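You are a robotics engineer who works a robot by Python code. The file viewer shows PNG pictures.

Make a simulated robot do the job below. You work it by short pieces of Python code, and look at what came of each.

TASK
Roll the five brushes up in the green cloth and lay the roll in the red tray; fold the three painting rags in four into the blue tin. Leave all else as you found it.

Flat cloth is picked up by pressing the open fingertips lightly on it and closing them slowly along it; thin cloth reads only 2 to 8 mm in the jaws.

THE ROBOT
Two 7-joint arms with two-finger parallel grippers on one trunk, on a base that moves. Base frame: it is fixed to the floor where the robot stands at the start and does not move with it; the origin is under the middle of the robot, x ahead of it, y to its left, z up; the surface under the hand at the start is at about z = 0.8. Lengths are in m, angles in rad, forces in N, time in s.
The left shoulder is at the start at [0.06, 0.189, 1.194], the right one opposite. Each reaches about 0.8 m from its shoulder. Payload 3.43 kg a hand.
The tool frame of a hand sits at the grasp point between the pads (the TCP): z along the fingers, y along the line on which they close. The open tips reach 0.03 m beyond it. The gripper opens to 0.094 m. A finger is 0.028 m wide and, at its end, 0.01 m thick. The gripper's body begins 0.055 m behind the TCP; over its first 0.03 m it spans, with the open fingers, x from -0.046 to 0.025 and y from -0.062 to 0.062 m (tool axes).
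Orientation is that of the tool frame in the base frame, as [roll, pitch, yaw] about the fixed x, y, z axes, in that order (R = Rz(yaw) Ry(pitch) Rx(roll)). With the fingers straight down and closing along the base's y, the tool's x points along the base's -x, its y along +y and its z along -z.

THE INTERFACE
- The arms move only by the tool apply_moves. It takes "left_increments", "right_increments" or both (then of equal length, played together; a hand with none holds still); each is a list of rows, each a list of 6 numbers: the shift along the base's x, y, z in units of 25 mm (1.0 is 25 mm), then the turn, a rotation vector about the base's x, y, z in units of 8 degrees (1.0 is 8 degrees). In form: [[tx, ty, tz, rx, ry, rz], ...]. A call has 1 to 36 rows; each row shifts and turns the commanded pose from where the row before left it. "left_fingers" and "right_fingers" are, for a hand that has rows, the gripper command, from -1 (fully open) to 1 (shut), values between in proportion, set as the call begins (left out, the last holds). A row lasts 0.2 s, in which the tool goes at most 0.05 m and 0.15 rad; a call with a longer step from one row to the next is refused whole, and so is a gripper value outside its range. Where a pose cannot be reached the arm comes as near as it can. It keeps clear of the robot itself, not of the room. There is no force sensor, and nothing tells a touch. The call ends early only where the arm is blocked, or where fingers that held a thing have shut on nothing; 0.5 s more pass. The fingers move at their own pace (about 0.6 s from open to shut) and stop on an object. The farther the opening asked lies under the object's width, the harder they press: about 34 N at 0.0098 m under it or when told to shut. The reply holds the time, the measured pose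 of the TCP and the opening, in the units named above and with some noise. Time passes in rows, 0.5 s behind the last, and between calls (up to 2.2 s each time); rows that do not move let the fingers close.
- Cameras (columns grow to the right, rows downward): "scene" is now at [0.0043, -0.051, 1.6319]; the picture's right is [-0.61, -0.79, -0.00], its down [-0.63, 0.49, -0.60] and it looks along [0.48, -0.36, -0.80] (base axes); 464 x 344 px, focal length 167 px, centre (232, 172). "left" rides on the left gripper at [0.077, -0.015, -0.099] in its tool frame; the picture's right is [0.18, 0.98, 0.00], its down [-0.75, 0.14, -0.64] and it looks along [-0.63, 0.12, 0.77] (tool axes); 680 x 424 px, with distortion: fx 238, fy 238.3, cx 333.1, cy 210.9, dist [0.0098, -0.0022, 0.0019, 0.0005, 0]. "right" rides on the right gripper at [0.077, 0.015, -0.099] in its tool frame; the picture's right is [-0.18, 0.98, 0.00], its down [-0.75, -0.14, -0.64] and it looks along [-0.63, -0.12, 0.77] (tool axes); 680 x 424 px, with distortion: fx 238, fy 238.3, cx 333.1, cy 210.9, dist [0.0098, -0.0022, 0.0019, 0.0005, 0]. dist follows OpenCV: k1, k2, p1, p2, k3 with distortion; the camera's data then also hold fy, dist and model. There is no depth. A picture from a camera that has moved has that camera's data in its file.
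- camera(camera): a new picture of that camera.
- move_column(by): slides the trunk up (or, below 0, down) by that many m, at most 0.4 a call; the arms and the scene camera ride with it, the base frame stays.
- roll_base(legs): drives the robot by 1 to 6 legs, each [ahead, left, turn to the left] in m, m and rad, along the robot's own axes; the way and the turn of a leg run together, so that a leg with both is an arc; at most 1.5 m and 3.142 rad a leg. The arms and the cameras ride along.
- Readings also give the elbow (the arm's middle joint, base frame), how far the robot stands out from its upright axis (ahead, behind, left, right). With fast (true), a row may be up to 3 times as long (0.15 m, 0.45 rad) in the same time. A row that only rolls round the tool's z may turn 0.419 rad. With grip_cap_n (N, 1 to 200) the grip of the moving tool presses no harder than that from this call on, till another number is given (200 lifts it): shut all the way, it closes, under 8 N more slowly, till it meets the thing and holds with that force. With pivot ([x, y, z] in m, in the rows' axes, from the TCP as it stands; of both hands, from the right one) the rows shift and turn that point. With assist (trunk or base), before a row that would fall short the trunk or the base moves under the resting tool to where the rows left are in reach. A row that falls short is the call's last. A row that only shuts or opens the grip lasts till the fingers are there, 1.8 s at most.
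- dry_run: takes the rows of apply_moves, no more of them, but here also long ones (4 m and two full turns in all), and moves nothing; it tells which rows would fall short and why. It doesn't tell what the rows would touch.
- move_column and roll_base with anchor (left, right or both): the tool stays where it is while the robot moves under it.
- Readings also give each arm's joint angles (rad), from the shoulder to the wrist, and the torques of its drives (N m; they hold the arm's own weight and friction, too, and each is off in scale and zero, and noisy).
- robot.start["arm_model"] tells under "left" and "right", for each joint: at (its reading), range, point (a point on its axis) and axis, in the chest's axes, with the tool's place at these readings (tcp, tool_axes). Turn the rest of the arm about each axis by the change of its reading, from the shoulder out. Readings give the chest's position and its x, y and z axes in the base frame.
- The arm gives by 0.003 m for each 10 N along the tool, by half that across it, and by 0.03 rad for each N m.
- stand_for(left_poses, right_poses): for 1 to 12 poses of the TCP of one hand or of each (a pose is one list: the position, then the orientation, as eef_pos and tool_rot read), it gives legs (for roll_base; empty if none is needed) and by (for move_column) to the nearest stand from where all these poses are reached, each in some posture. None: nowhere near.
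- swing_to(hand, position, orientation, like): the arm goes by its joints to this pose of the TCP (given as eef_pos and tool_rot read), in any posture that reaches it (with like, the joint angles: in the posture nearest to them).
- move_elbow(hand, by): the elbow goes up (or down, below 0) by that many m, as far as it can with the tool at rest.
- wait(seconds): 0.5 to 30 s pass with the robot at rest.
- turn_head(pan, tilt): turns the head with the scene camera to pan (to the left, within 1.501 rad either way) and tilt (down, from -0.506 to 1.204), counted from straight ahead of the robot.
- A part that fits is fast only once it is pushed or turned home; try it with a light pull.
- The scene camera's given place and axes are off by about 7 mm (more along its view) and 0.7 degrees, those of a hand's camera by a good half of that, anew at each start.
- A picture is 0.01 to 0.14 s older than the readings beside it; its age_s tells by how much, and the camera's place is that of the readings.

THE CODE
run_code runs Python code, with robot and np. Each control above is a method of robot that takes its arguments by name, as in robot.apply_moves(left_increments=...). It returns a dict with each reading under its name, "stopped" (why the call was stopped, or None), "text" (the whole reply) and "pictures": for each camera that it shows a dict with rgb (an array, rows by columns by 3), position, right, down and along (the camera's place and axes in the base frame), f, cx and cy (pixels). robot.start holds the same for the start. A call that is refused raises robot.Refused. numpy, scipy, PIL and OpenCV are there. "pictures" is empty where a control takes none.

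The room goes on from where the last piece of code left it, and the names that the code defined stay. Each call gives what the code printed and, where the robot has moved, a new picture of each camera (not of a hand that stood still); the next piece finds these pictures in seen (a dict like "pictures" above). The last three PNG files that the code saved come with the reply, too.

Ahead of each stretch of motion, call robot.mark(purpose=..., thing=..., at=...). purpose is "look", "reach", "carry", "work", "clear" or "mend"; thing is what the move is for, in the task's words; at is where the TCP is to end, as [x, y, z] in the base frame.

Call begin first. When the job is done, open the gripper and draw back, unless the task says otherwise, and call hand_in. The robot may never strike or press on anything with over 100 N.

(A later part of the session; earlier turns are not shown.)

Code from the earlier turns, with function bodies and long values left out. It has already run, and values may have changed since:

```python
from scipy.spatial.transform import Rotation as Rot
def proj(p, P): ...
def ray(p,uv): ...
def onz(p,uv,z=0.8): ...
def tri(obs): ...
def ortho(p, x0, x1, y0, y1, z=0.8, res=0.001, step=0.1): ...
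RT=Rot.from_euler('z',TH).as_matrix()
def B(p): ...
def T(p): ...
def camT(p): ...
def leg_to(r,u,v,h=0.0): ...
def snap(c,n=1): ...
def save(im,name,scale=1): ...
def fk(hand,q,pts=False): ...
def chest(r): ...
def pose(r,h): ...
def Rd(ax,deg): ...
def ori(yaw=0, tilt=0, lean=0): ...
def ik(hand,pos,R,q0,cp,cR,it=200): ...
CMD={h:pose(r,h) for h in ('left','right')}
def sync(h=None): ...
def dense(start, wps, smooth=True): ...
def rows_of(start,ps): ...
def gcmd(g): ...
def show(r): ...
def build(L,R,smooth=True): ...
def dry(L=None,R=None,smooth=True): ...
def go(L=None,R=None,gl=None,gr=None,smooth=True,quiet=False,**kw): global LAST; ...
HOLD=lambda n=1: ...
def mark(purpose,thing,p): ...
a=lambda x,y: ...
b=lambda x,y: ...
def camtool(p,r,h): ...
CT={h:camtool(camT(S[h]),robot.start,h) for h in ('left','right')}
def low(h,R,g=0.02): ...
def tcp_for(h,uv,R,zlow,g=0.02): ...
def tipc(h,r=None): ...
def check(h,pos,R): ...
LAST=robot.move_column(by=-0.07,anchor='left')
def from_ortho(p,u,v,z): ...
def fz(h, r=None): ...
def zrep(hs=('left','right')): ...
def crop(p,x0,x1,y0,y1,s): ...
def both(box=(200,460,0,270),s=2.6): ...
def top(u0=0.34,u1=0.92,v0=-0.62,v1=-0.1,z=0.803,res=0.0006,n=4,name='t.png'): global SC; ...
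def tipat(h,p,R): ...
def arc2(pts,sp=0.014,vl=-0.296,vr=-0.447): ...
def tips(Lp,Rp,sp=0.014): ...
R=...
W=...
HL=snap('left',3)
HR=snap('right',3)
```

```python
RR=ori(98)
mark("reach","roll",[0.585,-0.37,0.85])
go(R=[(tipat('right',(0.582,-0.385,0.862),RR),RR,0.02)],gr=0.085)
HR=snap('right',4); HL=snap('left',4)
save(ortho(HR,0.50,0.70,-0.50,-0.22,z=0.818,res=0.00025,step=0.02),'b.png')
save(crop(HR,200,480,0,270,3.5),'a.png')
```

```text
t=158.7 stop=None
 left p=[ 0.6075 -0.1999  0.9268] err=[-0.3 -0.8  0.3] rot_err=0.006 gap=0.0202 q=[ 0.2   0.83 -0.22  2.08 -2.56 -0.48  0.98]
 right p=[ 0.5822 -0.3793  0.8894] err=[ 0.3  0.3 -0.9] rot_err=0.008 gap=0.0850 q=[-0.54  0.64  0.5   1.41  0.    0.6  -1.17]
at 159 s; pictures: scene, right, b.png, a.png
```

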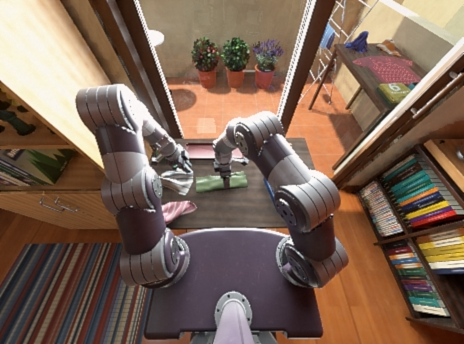

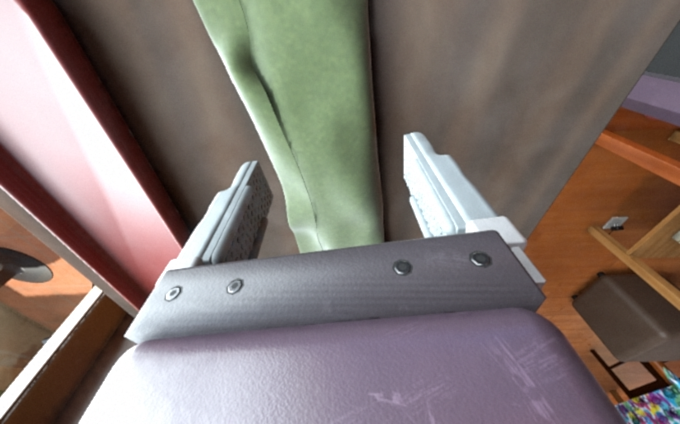

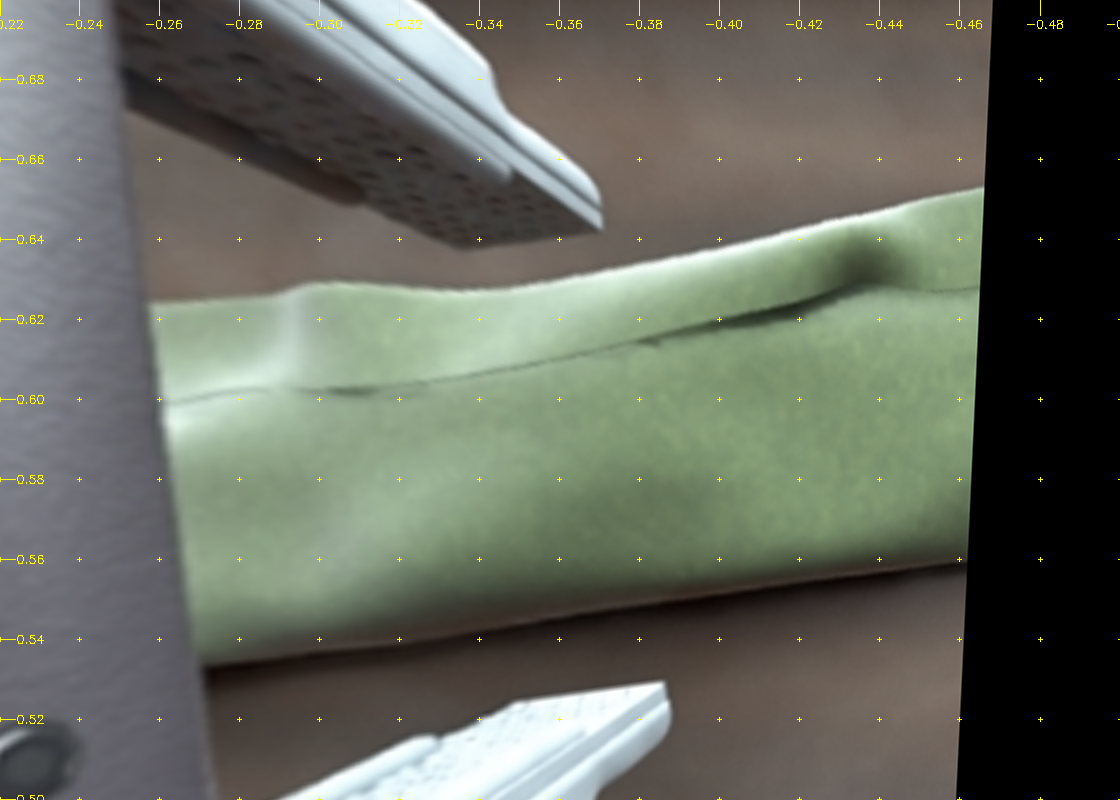

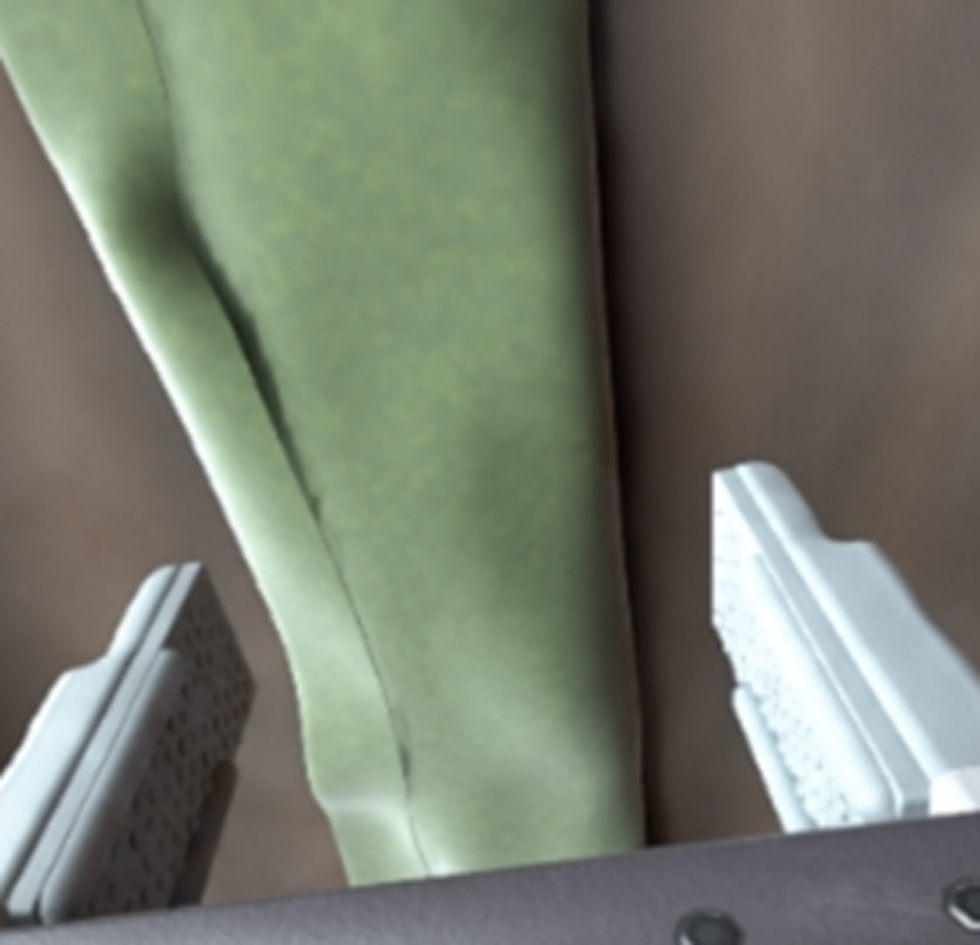

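```python
du=np.array([np.cos(np.radians(8)),np.sin(np.radians(8)),0])
def farface(u,z,v=-0.39,g=0.094):
    c=np.array([0.616,v,z])+du*(u-0.616-g/2); return tipat('right',c,RR)
mark("work","roll, smooth the hem",farface(0.643,0.807))
go(R=[(farface(0.592,0.832),RR,0.015),(farface(0.594,0.8215),RR,0.005)],gr=0.094,quiet=True); zrep(['right'])
a1=crop(snap('right',2),150,450,0,270,2.3)
go(R=[(farface(0.613,0.819),RR,0.006),(farface(0.626,0.809),RR,0.005),(farface(0.643,0.807),RR,0.006)]); zrep(['right'])
HR=snap('right',3)
save(np.hstack([a1,crop(HR,150,450,0,270,2.3)]),'a.png')
top(0.45,0.8,-0.56,-0.18,z=0.81,res=0.0005)
```

```text
right low cmd 0.8215 meas 0.8208 (array([-0.4 , -0.3 , -0.14]), array([-12.82,  -8.78,  -2.47]))
t=163.1 stop=None
 left p=[ 0.6078 -0.1998  0.9265] err=[ 0.  -0.7  0. ] rot_err=0.006 gap=0.0202 q=[ 0.2   0.82 -0.22  2.09 -2.58 -0.5   1.01]
 right p=[ 0.597  -0.3877  0.8346] err=[ 0.9 -0.2 -0.7] rot_err=0.009 gap=0.0940 q=[-0.51  0.78  0.5   1.32  0.    0.55 -1.21]
right low cmd 0.8070 meas 0.8061 (array([-0.44, -0.33, -0.17]), array([-13.97,  -9.09,  -3.08]))
at 164 s; pictures: scene, right, a.png, t.png
```

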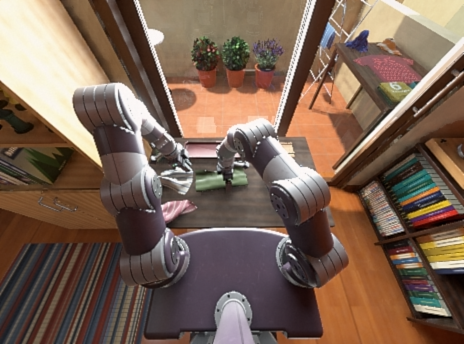

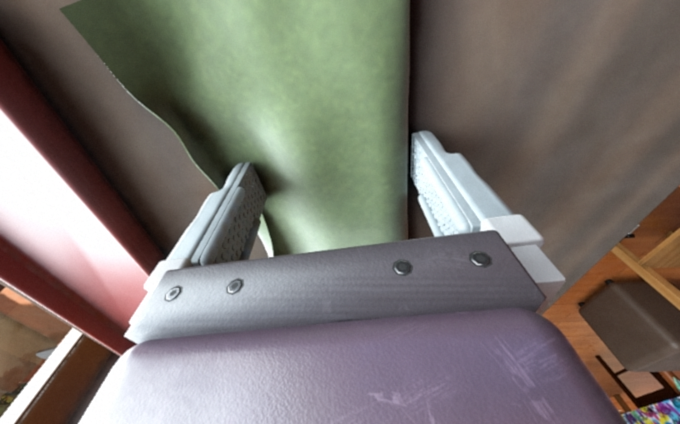

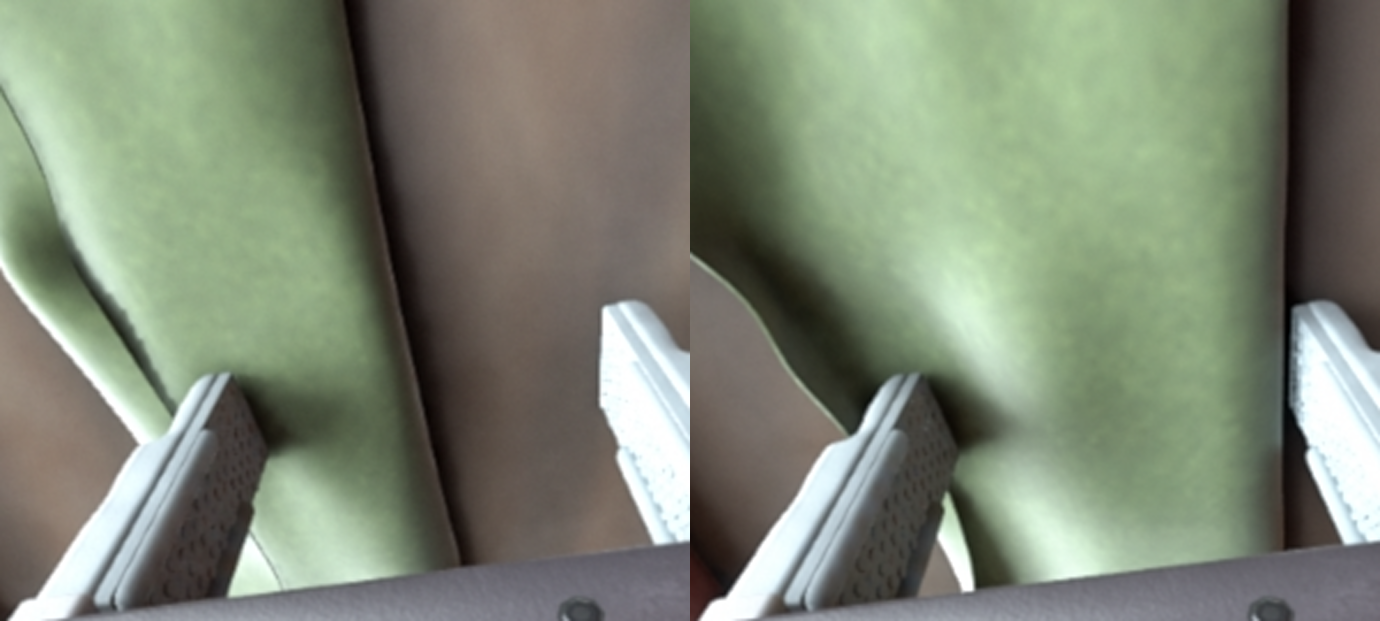

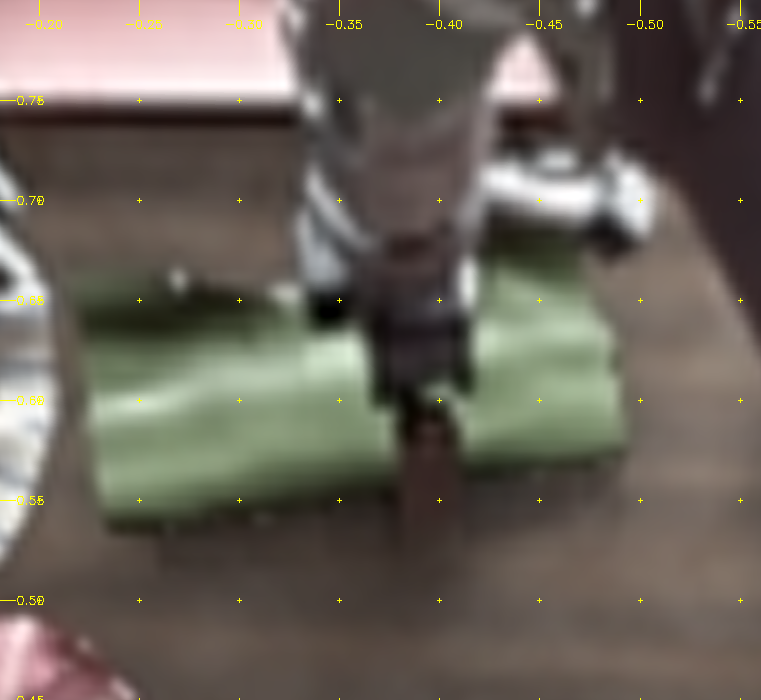

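```python
mark("reach","roll",farface(0.637,0.8075,v=-0.385))
go(R=[(farface(0.637,0.8078,v=-0.385),RR,2)]+HOLD(8),gr=0.0,grip_cap_n=7.5)
HR=snap('right',3); HL=snap('left',3)
save(np.hstack([crop(HL,150,450,30,270,2.3),crop(HR,150,450,0,240,2.3)]),'a.png')
top(0.45,0.8,-0.56,-0.18,z=0.81,res=0.0005)
```

```text
t=166.3 stop=None
 left p=[ 0.6079 -0.1998  0.9264] err=[ 0.1 -0.7 -0.1] rot_err=0.006 gap=0.0202 q=[ 0.2   0.82 -0.22  2.09 -2.58 -0.5   1.01]
 right p=[ 0.5908 -0.3834  0.8358] err=[ 0.7 -0.1 -0.3] rot_err=0.010 gap=0.0580 q=[-0.52  0.76  0.51  1.33 -0.    0.54 -1.19]
at 167 s; pictures: scene, right, a.png, t.png
```

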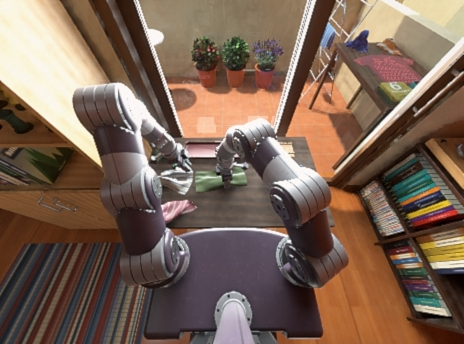

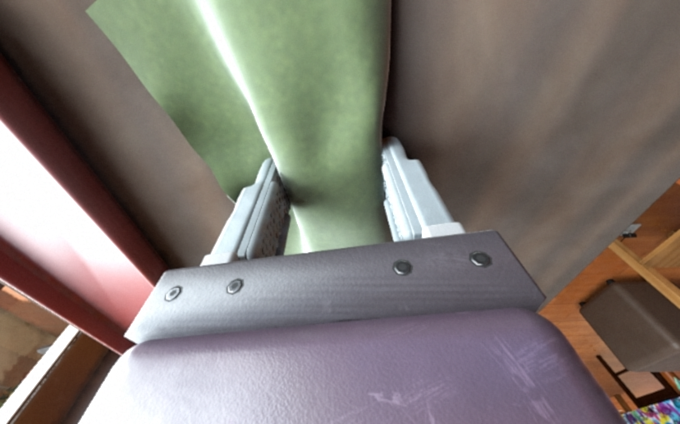

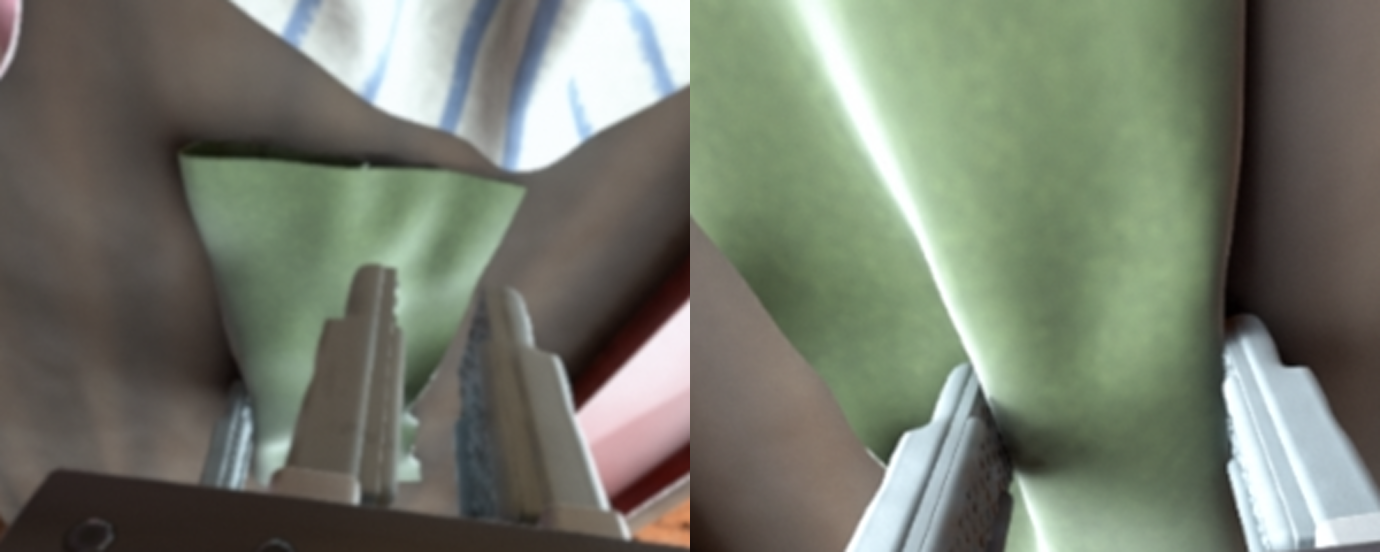

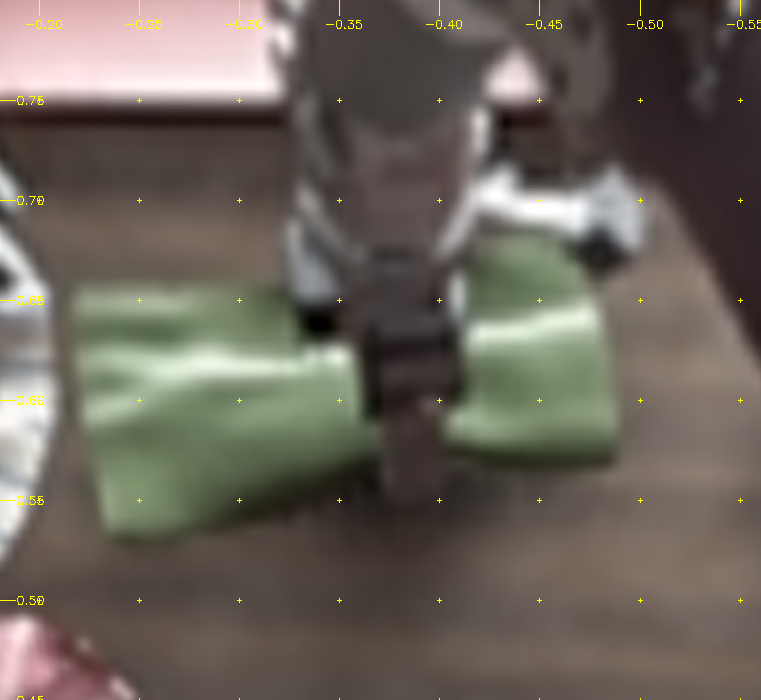

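```python
go(R=HOLD(5),gr=0.0,grip_cap_n=22)
HR=snap('right',3); HL=snap('left',3)
save(np.hstack([crop(HL,150,450,30,270,2.3),crop(HR,150,450,0,240,2.3)]),'a.png')
top(0.45,0.8,-0.56,-0.18,z=0.81,res=0.0005)
```

```text
t=167.7 stop=None
 left p=[ 0.6077 -0.2     0.9265] err=[-0.  -0.9  0. ] rot_err=0.006 gap=0.0202 q=[ 0.2   0.82 -0.22  2.09 -2.58 -0.5   1.01]
 right p=[ 0.591  -0.383   0.8363] err=[0.8 0.3 0.2] rot_err=0.004 gap=0.0544 q=[-0.53  0.76  0.51  1.34 -0.01  0.53 -1.18]
at 168 s; pictures: scene, right, a.png, t.png
```

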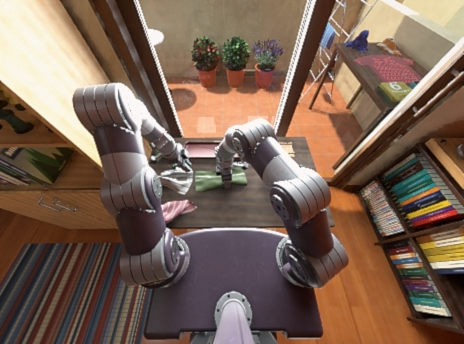

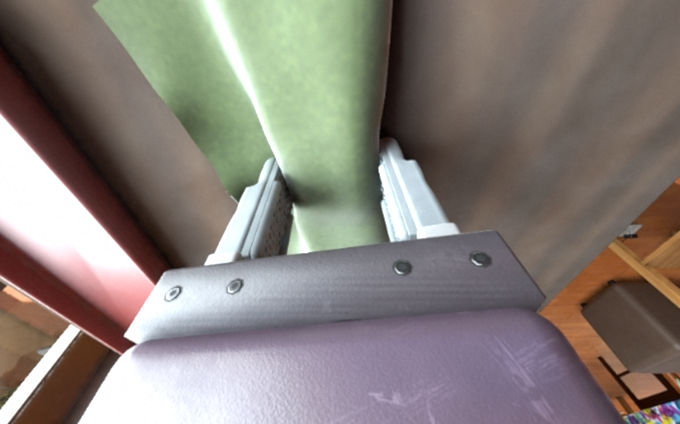

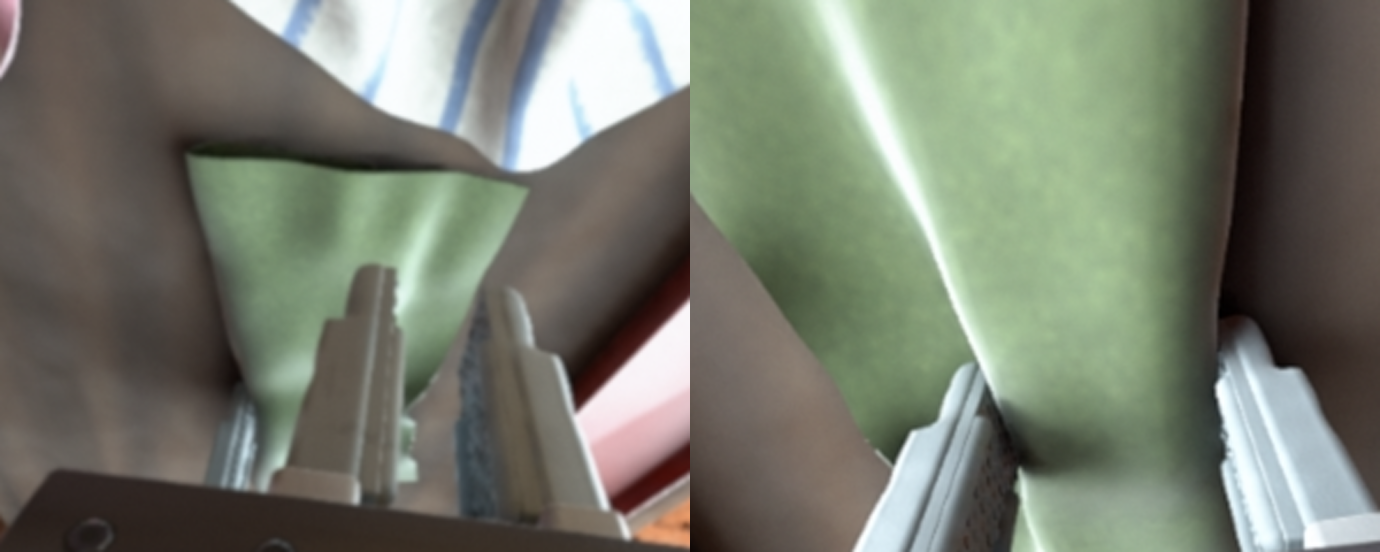

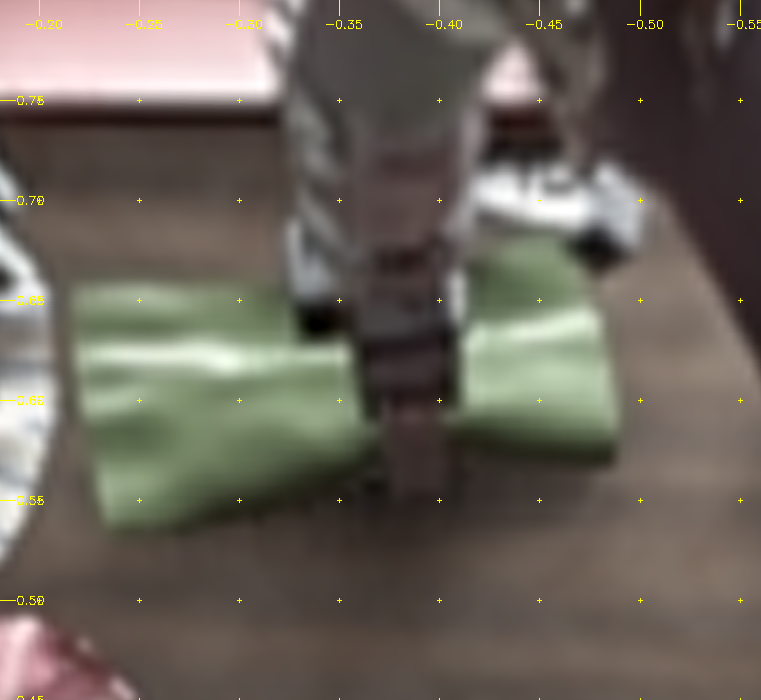

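```python
for t in (12,15,18,21):
    R=ori(90,t); print(t,check('right',tipat('right',(0.79,-0.34,0.815),R),R))
mark("carry","roll",[0.78,-0.335,0.845])
RLx=ori(-82,8,-14)
W=dict(L=[(tipat('left',(0.63,-0.12,0.92),RLx),RLx,0.025)],
       R=HOLD(1)+[(CMD['right'][0]+[0.002,0,0.02],None,0.008),(tipat('right',(0.61,-0.375,0.875),ori(94,4)),ori(94,4),0.012)])
go(**W)
HR=snap('right',3); HL=snap('left',3)
save(np.hstack([crop(HL,150,450,30,270,2.3),crop(HR,150,450,0,240,2.3)]),'a.png')
top(0.45,0.9,-0.56,-0.1,z=0.81,res=0.0005)
```

```text
12 (array([-0.47,  1.65, -0.32,  0.67, -0.11,  0.93, -1.05]), np.float64(0.0086))
15 (array([-0.47,  1.57, -0.14,  0.54, -0.14,  0.93, -1.03]), np.float64(0.0003))
18 (array([-0.48,  1.4 ,  0.1 ,  0.56, -0.2 ,  0.81, -0.98]), np.float64(0.0003))
21 (array([-0.49,  1.32,  0.17,  0.64, -0.26,  0.7 , -0.91]), np.float64(0.0001))
t=170.0 stop=stopped in row 8 (right hand): the held thing left the tool; the commanded pose is now the measured one
 left p=[ 0.6264 -0.1196  0.9461] err=[ 0.1 -0.5 -0.2] rot_err=0.005 gap=0.0202 q=[ 0.38  0.82 -0.26  1.96 -2.65 -0.63  0.91]
 right p=[ 0.605  -0.3733  0.89  ] err=[ -3.3  -3.7 -13.2] rot_err=0.028 gap=0.0000 q=[-0.54  0.65  0.47  1.37 -0.04  0.62 -1.09]
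t: 170.0
left_eef_pos: [0.5542, -0.3156, 0.9461]
left_tool_rot: [3.034, 0.264, 1.349]
left_finger_gap: 0.0202
left_joint angles: [0.384, 0.824, -0.255, 1.963, -2.649, -0.63, 0.909]
left_joint torques: [1.18, -10.73, -6.43, -3.35, 0.22, -0.3, -0.19]
left_elbow: [0.3589, -0.269, 1.3458]
right_eef_pos: [0.4519, -0.5488, 0.89]
right_tool_rot: [-3.097, -0.005, -1.817]
right_finger_gap: 0.0
right_joint angles: [-0.539, 0.646, 0.468, 1.37, -0.044, 0.616, -1.086]
right_joint torques: [-0.59, -14.3, -9.76, -3.64, -0.11, 0.05, -0.01]
right_elbow: [0.252, -0.5849, 1.2889]
left joints allow a turn about the tool's z of: [3.84, -2.094]
right joints allow a turn about the tool's z of: [4.014, -1.92]
trunk travel left (down, up): [-0.695, 0.295]
robot x, y, heading: [0.0099, -0.4385, -0.33]
stands out: [0.52, 0.26, 0.42, 0.28]
chest position: [0.0119, -0.4384, 1.1231]
chest axes: [[0.9447, -0.3279, -0.002], [0.3279, 0.9447, -0.0012], [0.0023, 0.0004, 1.0]]
head pan, tilt: [0.0, 1.002]
stopped in row 8 (right hand): the held thing left the tool; the commanded pose is now the measured one
Traceback (most recent call last):
  File "code61", line 8, in <module>
    go(**W)
    ~~^^^^^
  File "code9", line 79, in go
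    raise RuntimeError('stopped: '+str(res['stopped']))
RuntimeError: stopped: stopped in row 8 (right hand): the held thing left the tool; the commanded pose is now the measured one
at 170 s; pictures: scene, right, left
```

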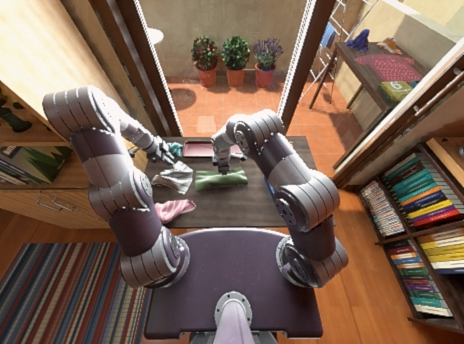

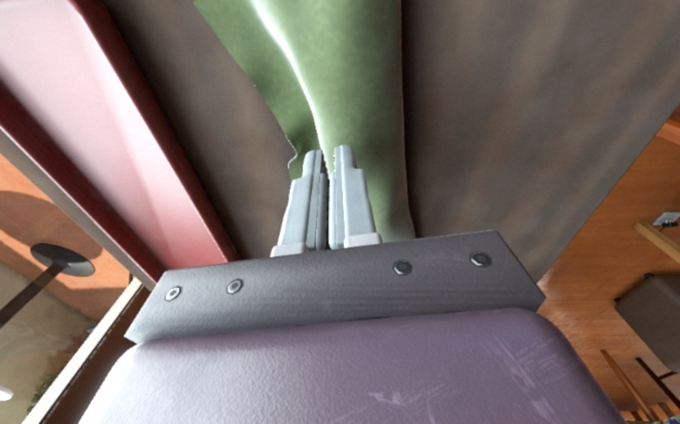

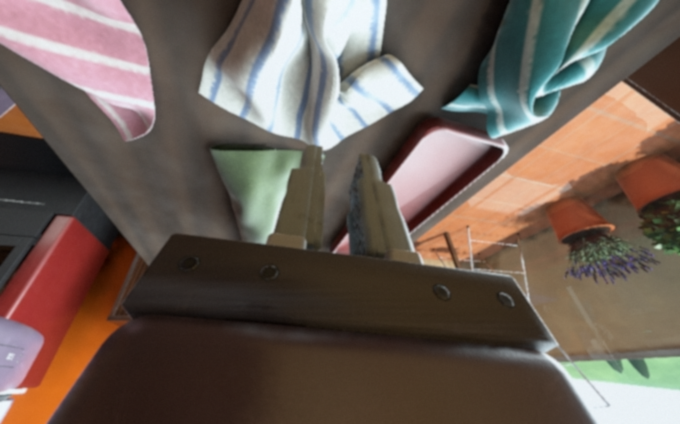

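```python
sync()
HR=snap('right',4); HL=snap('left',3)
save(ortho(HR,0.50,0.72,-0.52,-0.20,z=0.812,res=0.00025,step=0.02),'b.png')
save(crop(HL,180,400,100,260,5),'a.png')
top(0.45,0.9,-0.56,-0.1,z=0.81,res=0.0005)
```

```text
at 170 s; pictures: b.png, a.png, t.png
```

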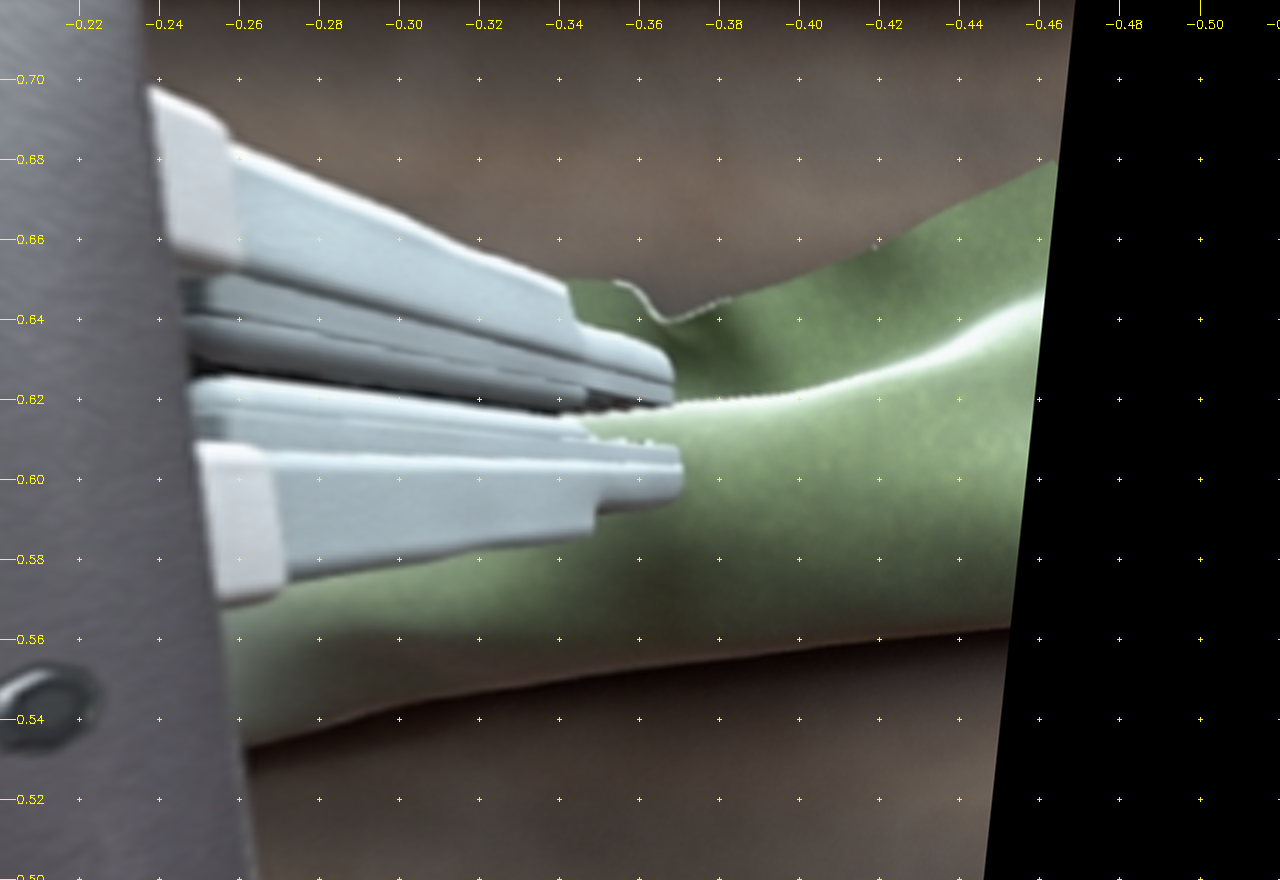

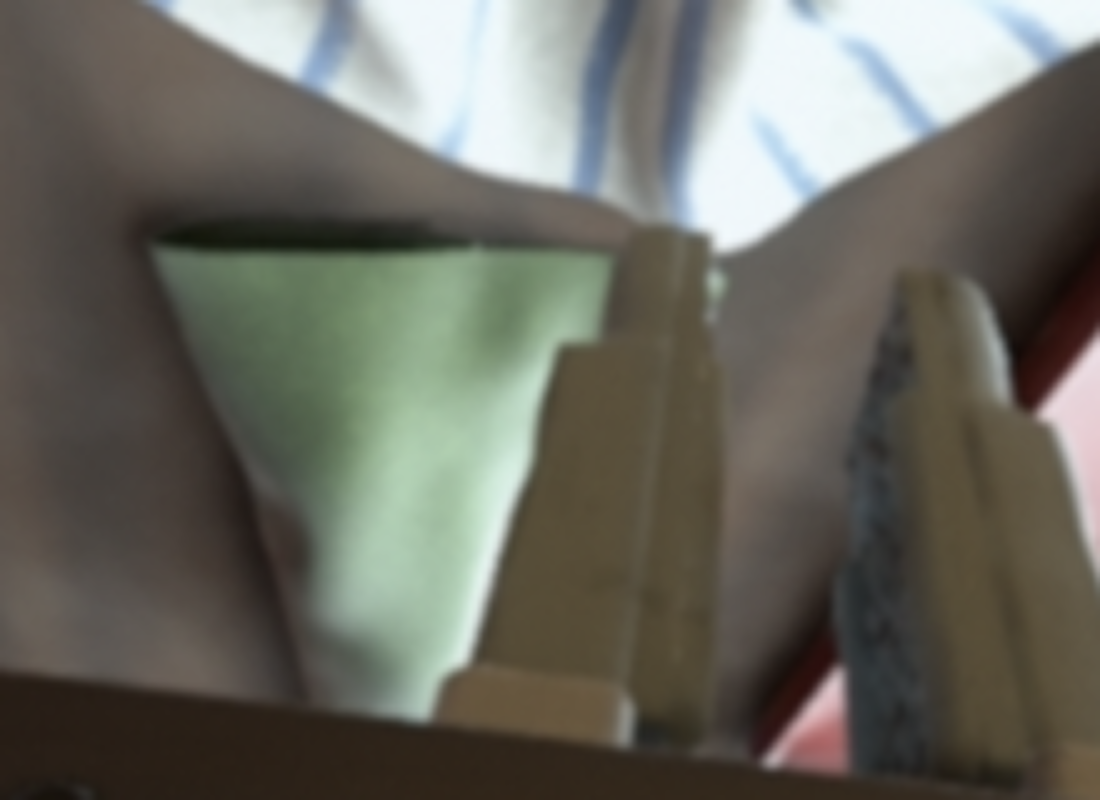

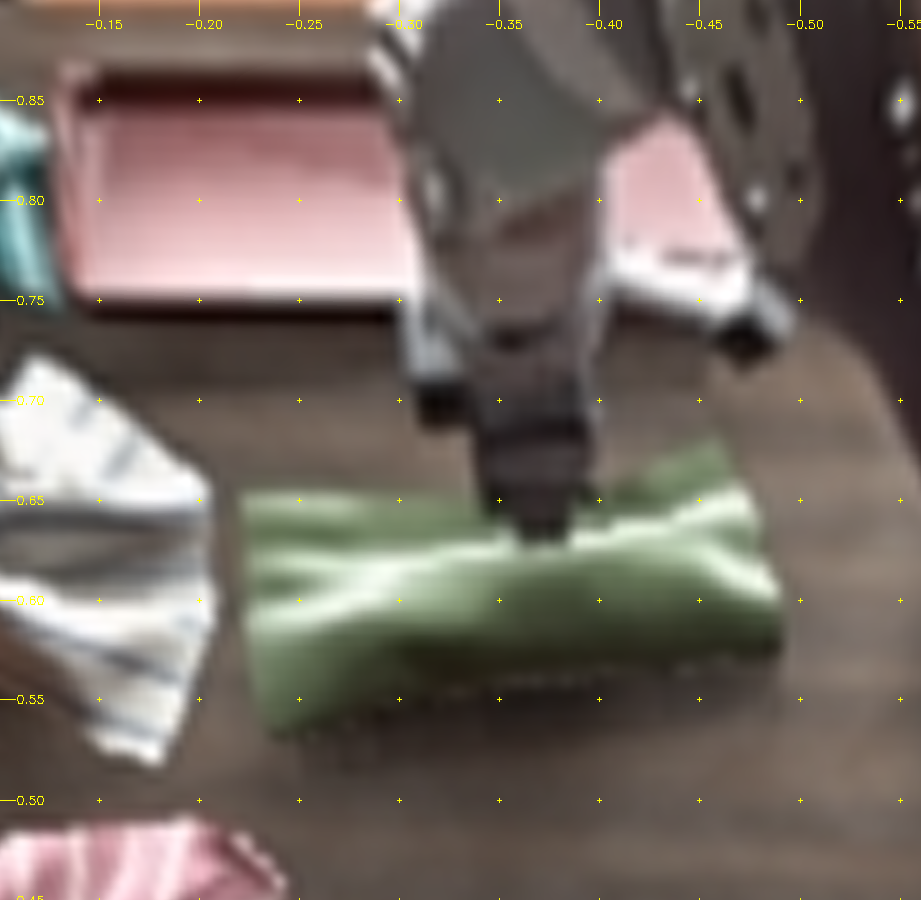

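```python
def swing_preview(h,pos,R,seed):
    cp,cR=chest(LAST); q1,e=ik(h,pos,R,seed,cp,cR); q0=np.array(LAST[h+'_joint angles'])
    print('goal q',np.round(q1,2),round(e,4))
    for s in np.linspace(0,1,7):
        x,Rx=fk(h,q0+(q1-q0)*s); print('  ',np.round(cp+cR@x,3),'fingers',np.round((cR@Rx)[:,2],2),'cam',np.round(cp+cR@(x+Rx@CT[h]['position']),3))
    return q1
def swing(h,pos,R,like):
    global LAST
    LAST=robot.swing_to(hand=h,position=[float(a) for a in B(pos)],orientation=[float(a) for a in Rot.from_matrix(RT@R).as_euler('xyz')],like=[float(a) for a in like])
    CMD[h]=(np.asarray(pos,float),R); show(LAST)
RL=ori(-83); pl=tipat('left',(0.565,-0.235,0.885),RL)
q1=swing_preview('left',pl,RL,[-0.05,0.55,0.45,1.6,0,0.45,-1.4])
```

```text
goal q [-0.05  0.38  0.5   1.81 -0.01  0.45 -1.39] 0.0
   [ 0.626 -0.118  0.946] fingers [ 0.14 -0.25 -0.96] cam [ 0.59  -0.022  1.02 ]
   [ 0.677 -0.149  0.957] fingers [ 0.37 -0.25 -0.89] cam [ 0.623 -0.053  1.019]
   [ 0.705 -0.159  0.964] fingers [ 0.51 -0.15 -0.85] cam [ 0.637 -0.071  1.025]
   [ 0.704 -0.159  0.959] fingers [ 0.53 -0.   -0.85] cam [ 0.63  -0.085  1.03 ]
   [ 0.675 -0.166  0.944] fingers [ 0.42  0.11 -0.9 ] cam [ 0.606 -0.103  1.029]
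   [ 0.625 -0.191  0.924] fingers [ 0.23  0.12 -0.97] cam [ 0.574 -0.129  1.023]
   [ 0.565 -0.241  0.911] fingers [ 0.  0. -1.] cam [ 0.541 -0.166  1.01 ]
at 170 s; pictures: none, as the robot has not moved
```

```python
RR=ori(99); pr=tipat('right',(0.603,-0.47,0.855),RR)
mark("mend","roll, grip at both ends",pr-[0,0,0.05])
go(R=[(pr,RR,0.025)],gr=0.08,quiet=True)
swing('left',pl,RL,q1)
go(L=[(tipat('left',(0.565,-0.24,0.855),RL),RL,0.015)],gl=0.08)
HR=snap('right',4); HL=snap('left',4)
save(ortho(HL,0.50,0.70,-0.40,-0.18,z=0.808,res=0.00025,step=0.02),'a.png')
save(ortho(HR,0.52,0.72,-0.54,-0.32,z=0.808,res=0.00025,step=0.02),'b.png')
```

```text
t=174.9 stop=None
 left p=[ 0.5648 -0.2411  0.9115] err=[-0.2 -0.6  0.5] rot_err=0.004 gap=0.0202 q=[-0.05  0.73 -0.17  2.2  -0.01  0.38 -1.39]
 right p=[ 0.6025 -0.4654  0.8836] err=[-0.3 -0.7  0.3] rot_err=0.005 gap=0.0799 q=[-0.34  0.55  0.53  1.5   0.01  0.56 -1.4 ]
t=176.0 stop=None
 left p=[ 0.5657 -0.2455  0.8806] err=[ 0.7  0.1 -0.4] rot_err=0.007 gap=0.0803 q=[-0.06  0.8  -0.13  2.17 -0.01  0.31 -1.38]
 right p=[ 0.6025 -0.4654  0.8836] err=[-0.3 -0.7  0.3] rot_err=0.005 gap=0.0799 q=[-0.34  0.55  0.53  1.5   0.01  0.56 -1.4 ]
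at 176 s; pictures: scene, right, left, a.png, b.png
```

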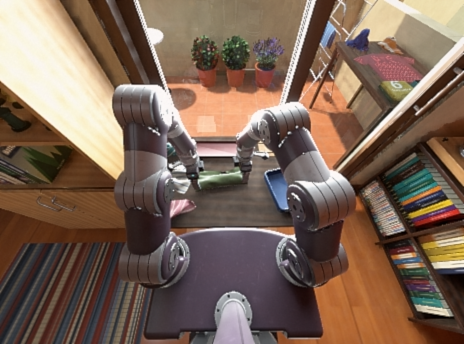

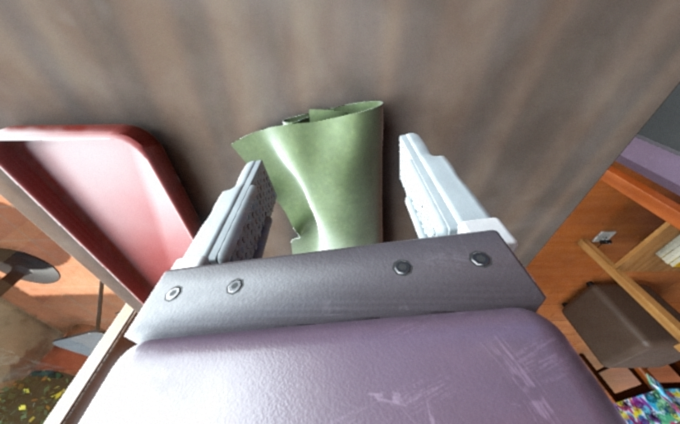

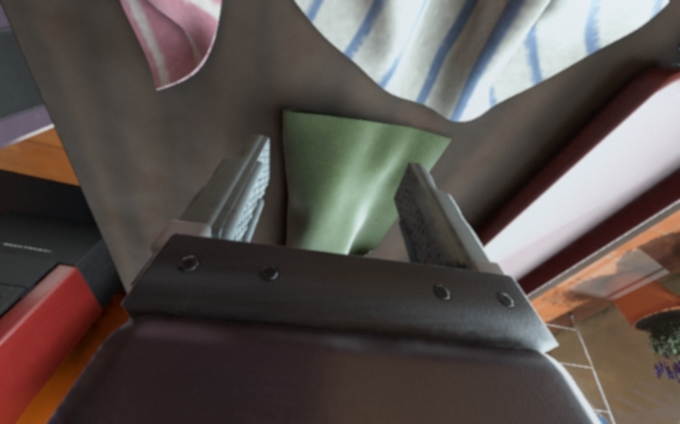

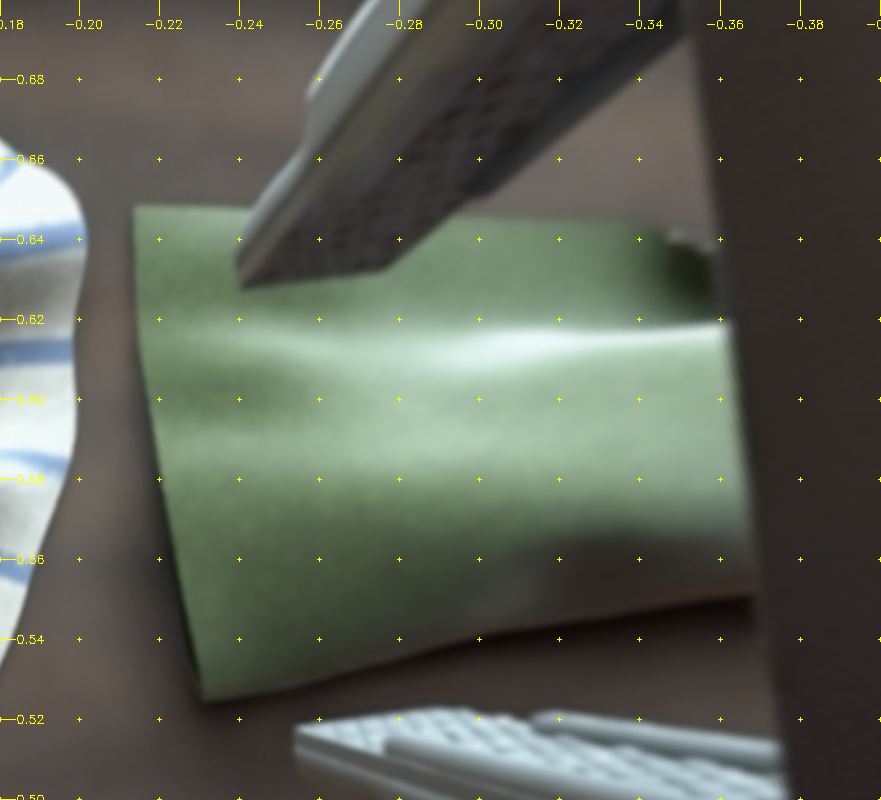

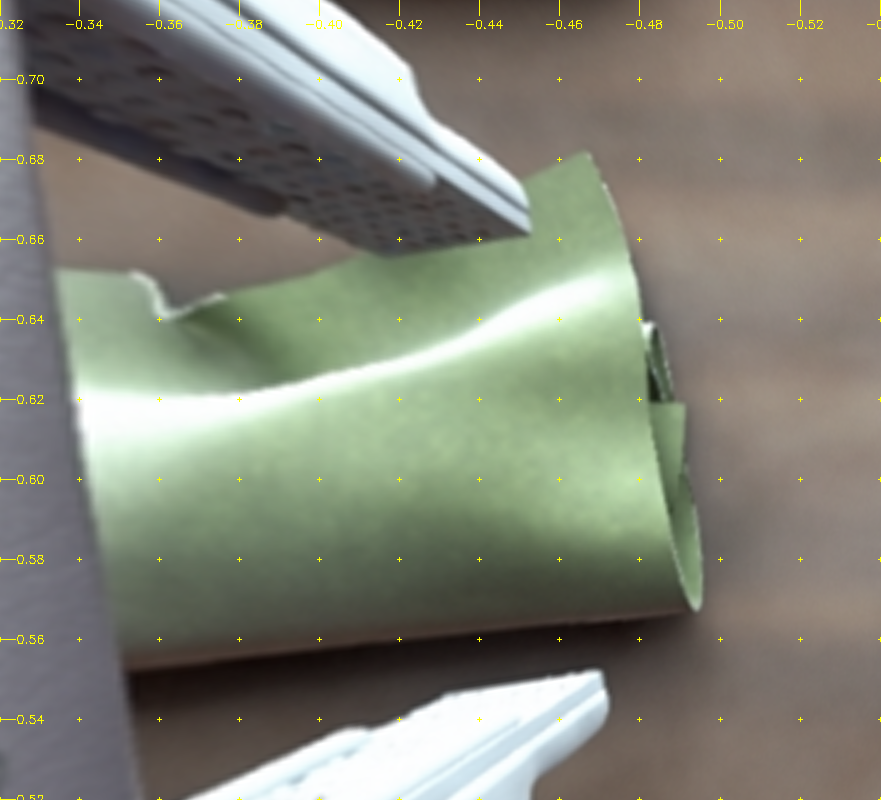

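```python
pl=tcp_for('left',(0.5615,-0.238),RL,0.8042,0.08); pr=tcp_for('right',(0.602,-0.472),RR,0.8045,0.08)
go(L=[(pl+[0,0,0.01],RL,0.015),(pl,RL,0.005)],R=[(pr+[0,0,0.01],RR,0.015),(pr,RR,0.005)],gl=0.084,gr=0.084,quiet=True); zrep()
go(L=HOLD(5),R=HOLD(5),gl=0,gr=0,grip_cap_n=20)
both((120,620,0,270),1.4); top(0.45,0.9,-0.56,-0.1,z=0.81,res=0.0005)
```

```text
left low cmd 0.8042 meas 0.8045 (array([-0.35, -0.22, -0.08]), array([-9.95, -5.38, -0.73]))
right low cmd 0.8045 meas 0.8054 (array([-0.41, -0.31, -0.15]), array([-12.68,  -8.33,  -2.51]))
t=181.5 stop=None
 left p=[ 0.5619 -0.2435  0.8319] err=[0.4 0.1 1.7] rot_err=0.004 gap=0.0137 q=[-0.05  0.92 -0.08  2.12  0.01  0.18 -1.4 ]
 right p=[ 0.6015 -0.4672  0.8336] err=[-0.2 -0.5  0.8] rot_err=0.009 gap=0.0137 q=[-0.34  0.66  0.57  1.45  0.    0.45 -1.4 ]
at 182 s; pictures: scene, right, left, a.png, t.png
```

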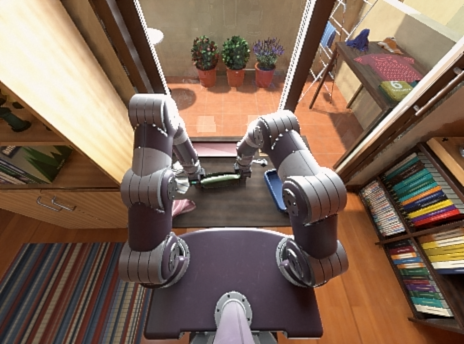

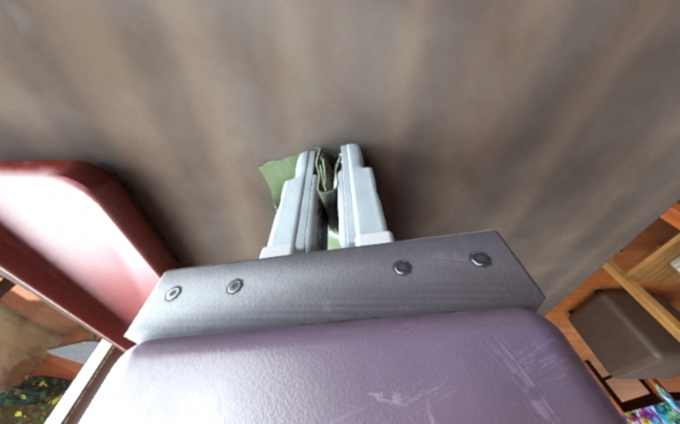

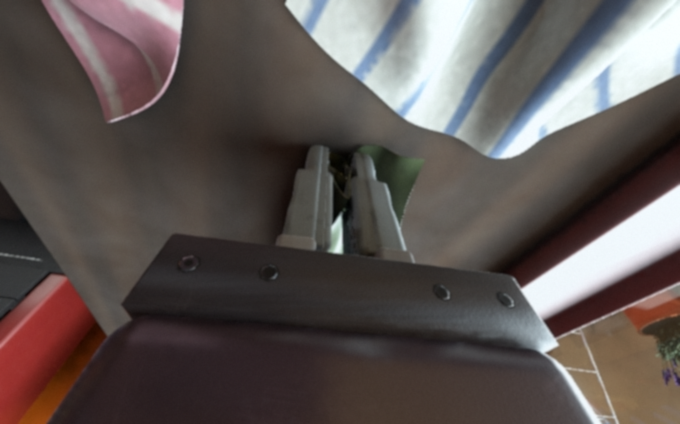

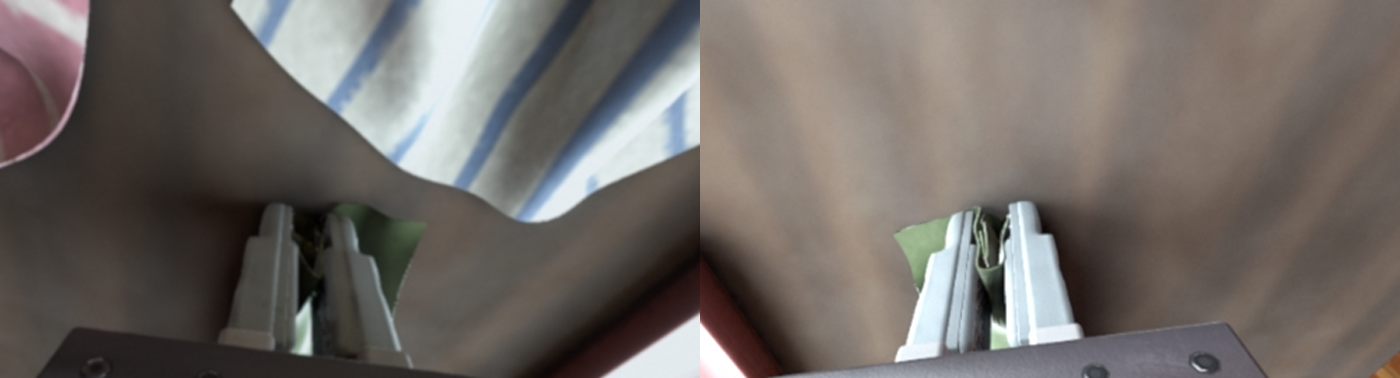

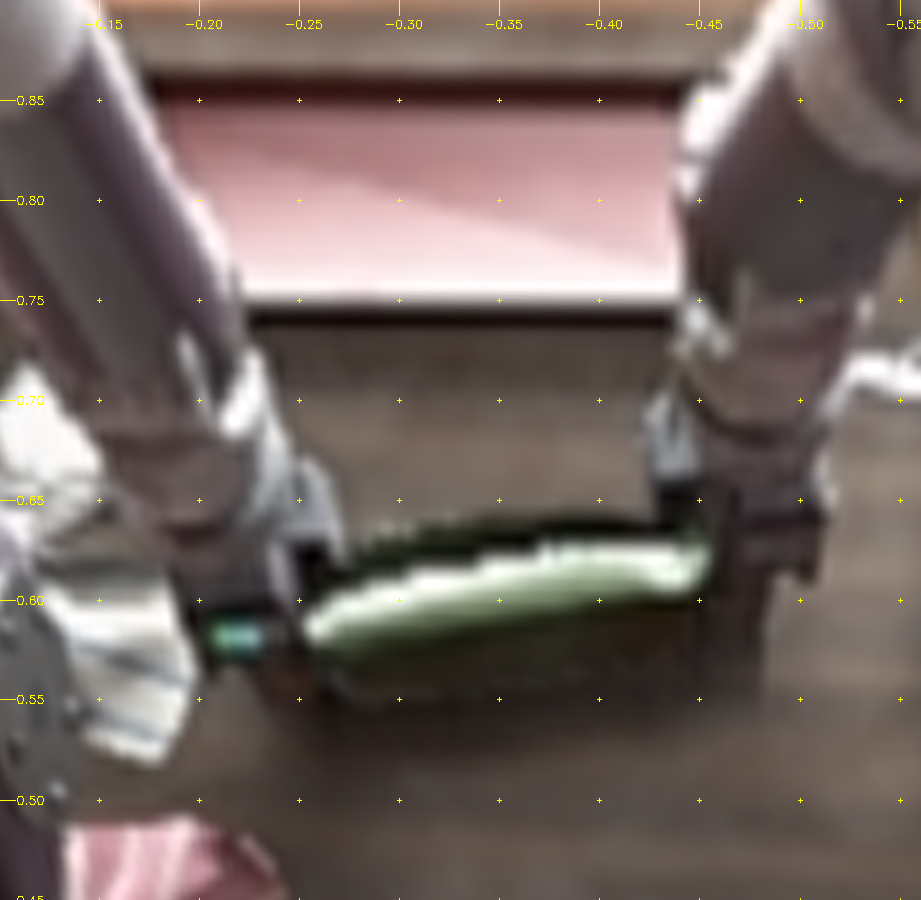

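```python
mark("carry","roll",[0.785,-0.425,0.845])
def ends(u,v,z,yaw,t=0,d=0.2375):
    a=np.array([-np.sin(np.radians(yaw)),np.cos(np.radians(yaw))])*d/2
    return (u+a[0],v+a[1],z,ori(-90+yaw*0.7,t)),(u-a[0],v-a[1],z+0.001,ori(90+yaw*0.9,t))
def roll_path(P,sp):
    E=[ends(*p) for p in P]; return tips([e[0] for e in E],[e[1] for e in E],sp)
go(**roll_path([(0.582,-0.355,0.825,9.8),(0.60,-0.348,0.868,7,2)],0.009))
both((120,620,0,270),1.4); top(0.45,0.9,-0.56,-0.1,z=0.86,res=0.0005)
```

```text
t=184.0 stop=None
 left p=[ 0.5846 -0.2354  0.8942] err=[0.2 0.3 0.2] rot_err=0.006 gap=0.0119 q=[-0.03  0.78 -0.13  2.12  0.    0.34 -1.46]
 right p=[ 0.614  -0.4613  0.898 ] err=[ 0.5 -0.7  0.7] rot_err=0.003 gap=0.0133 q=[-0.34  0.54  0.51  1.49 -0.02  0.57 -1.33]
at 185 s; pictures: scene, right, left, a.png, t.png
```

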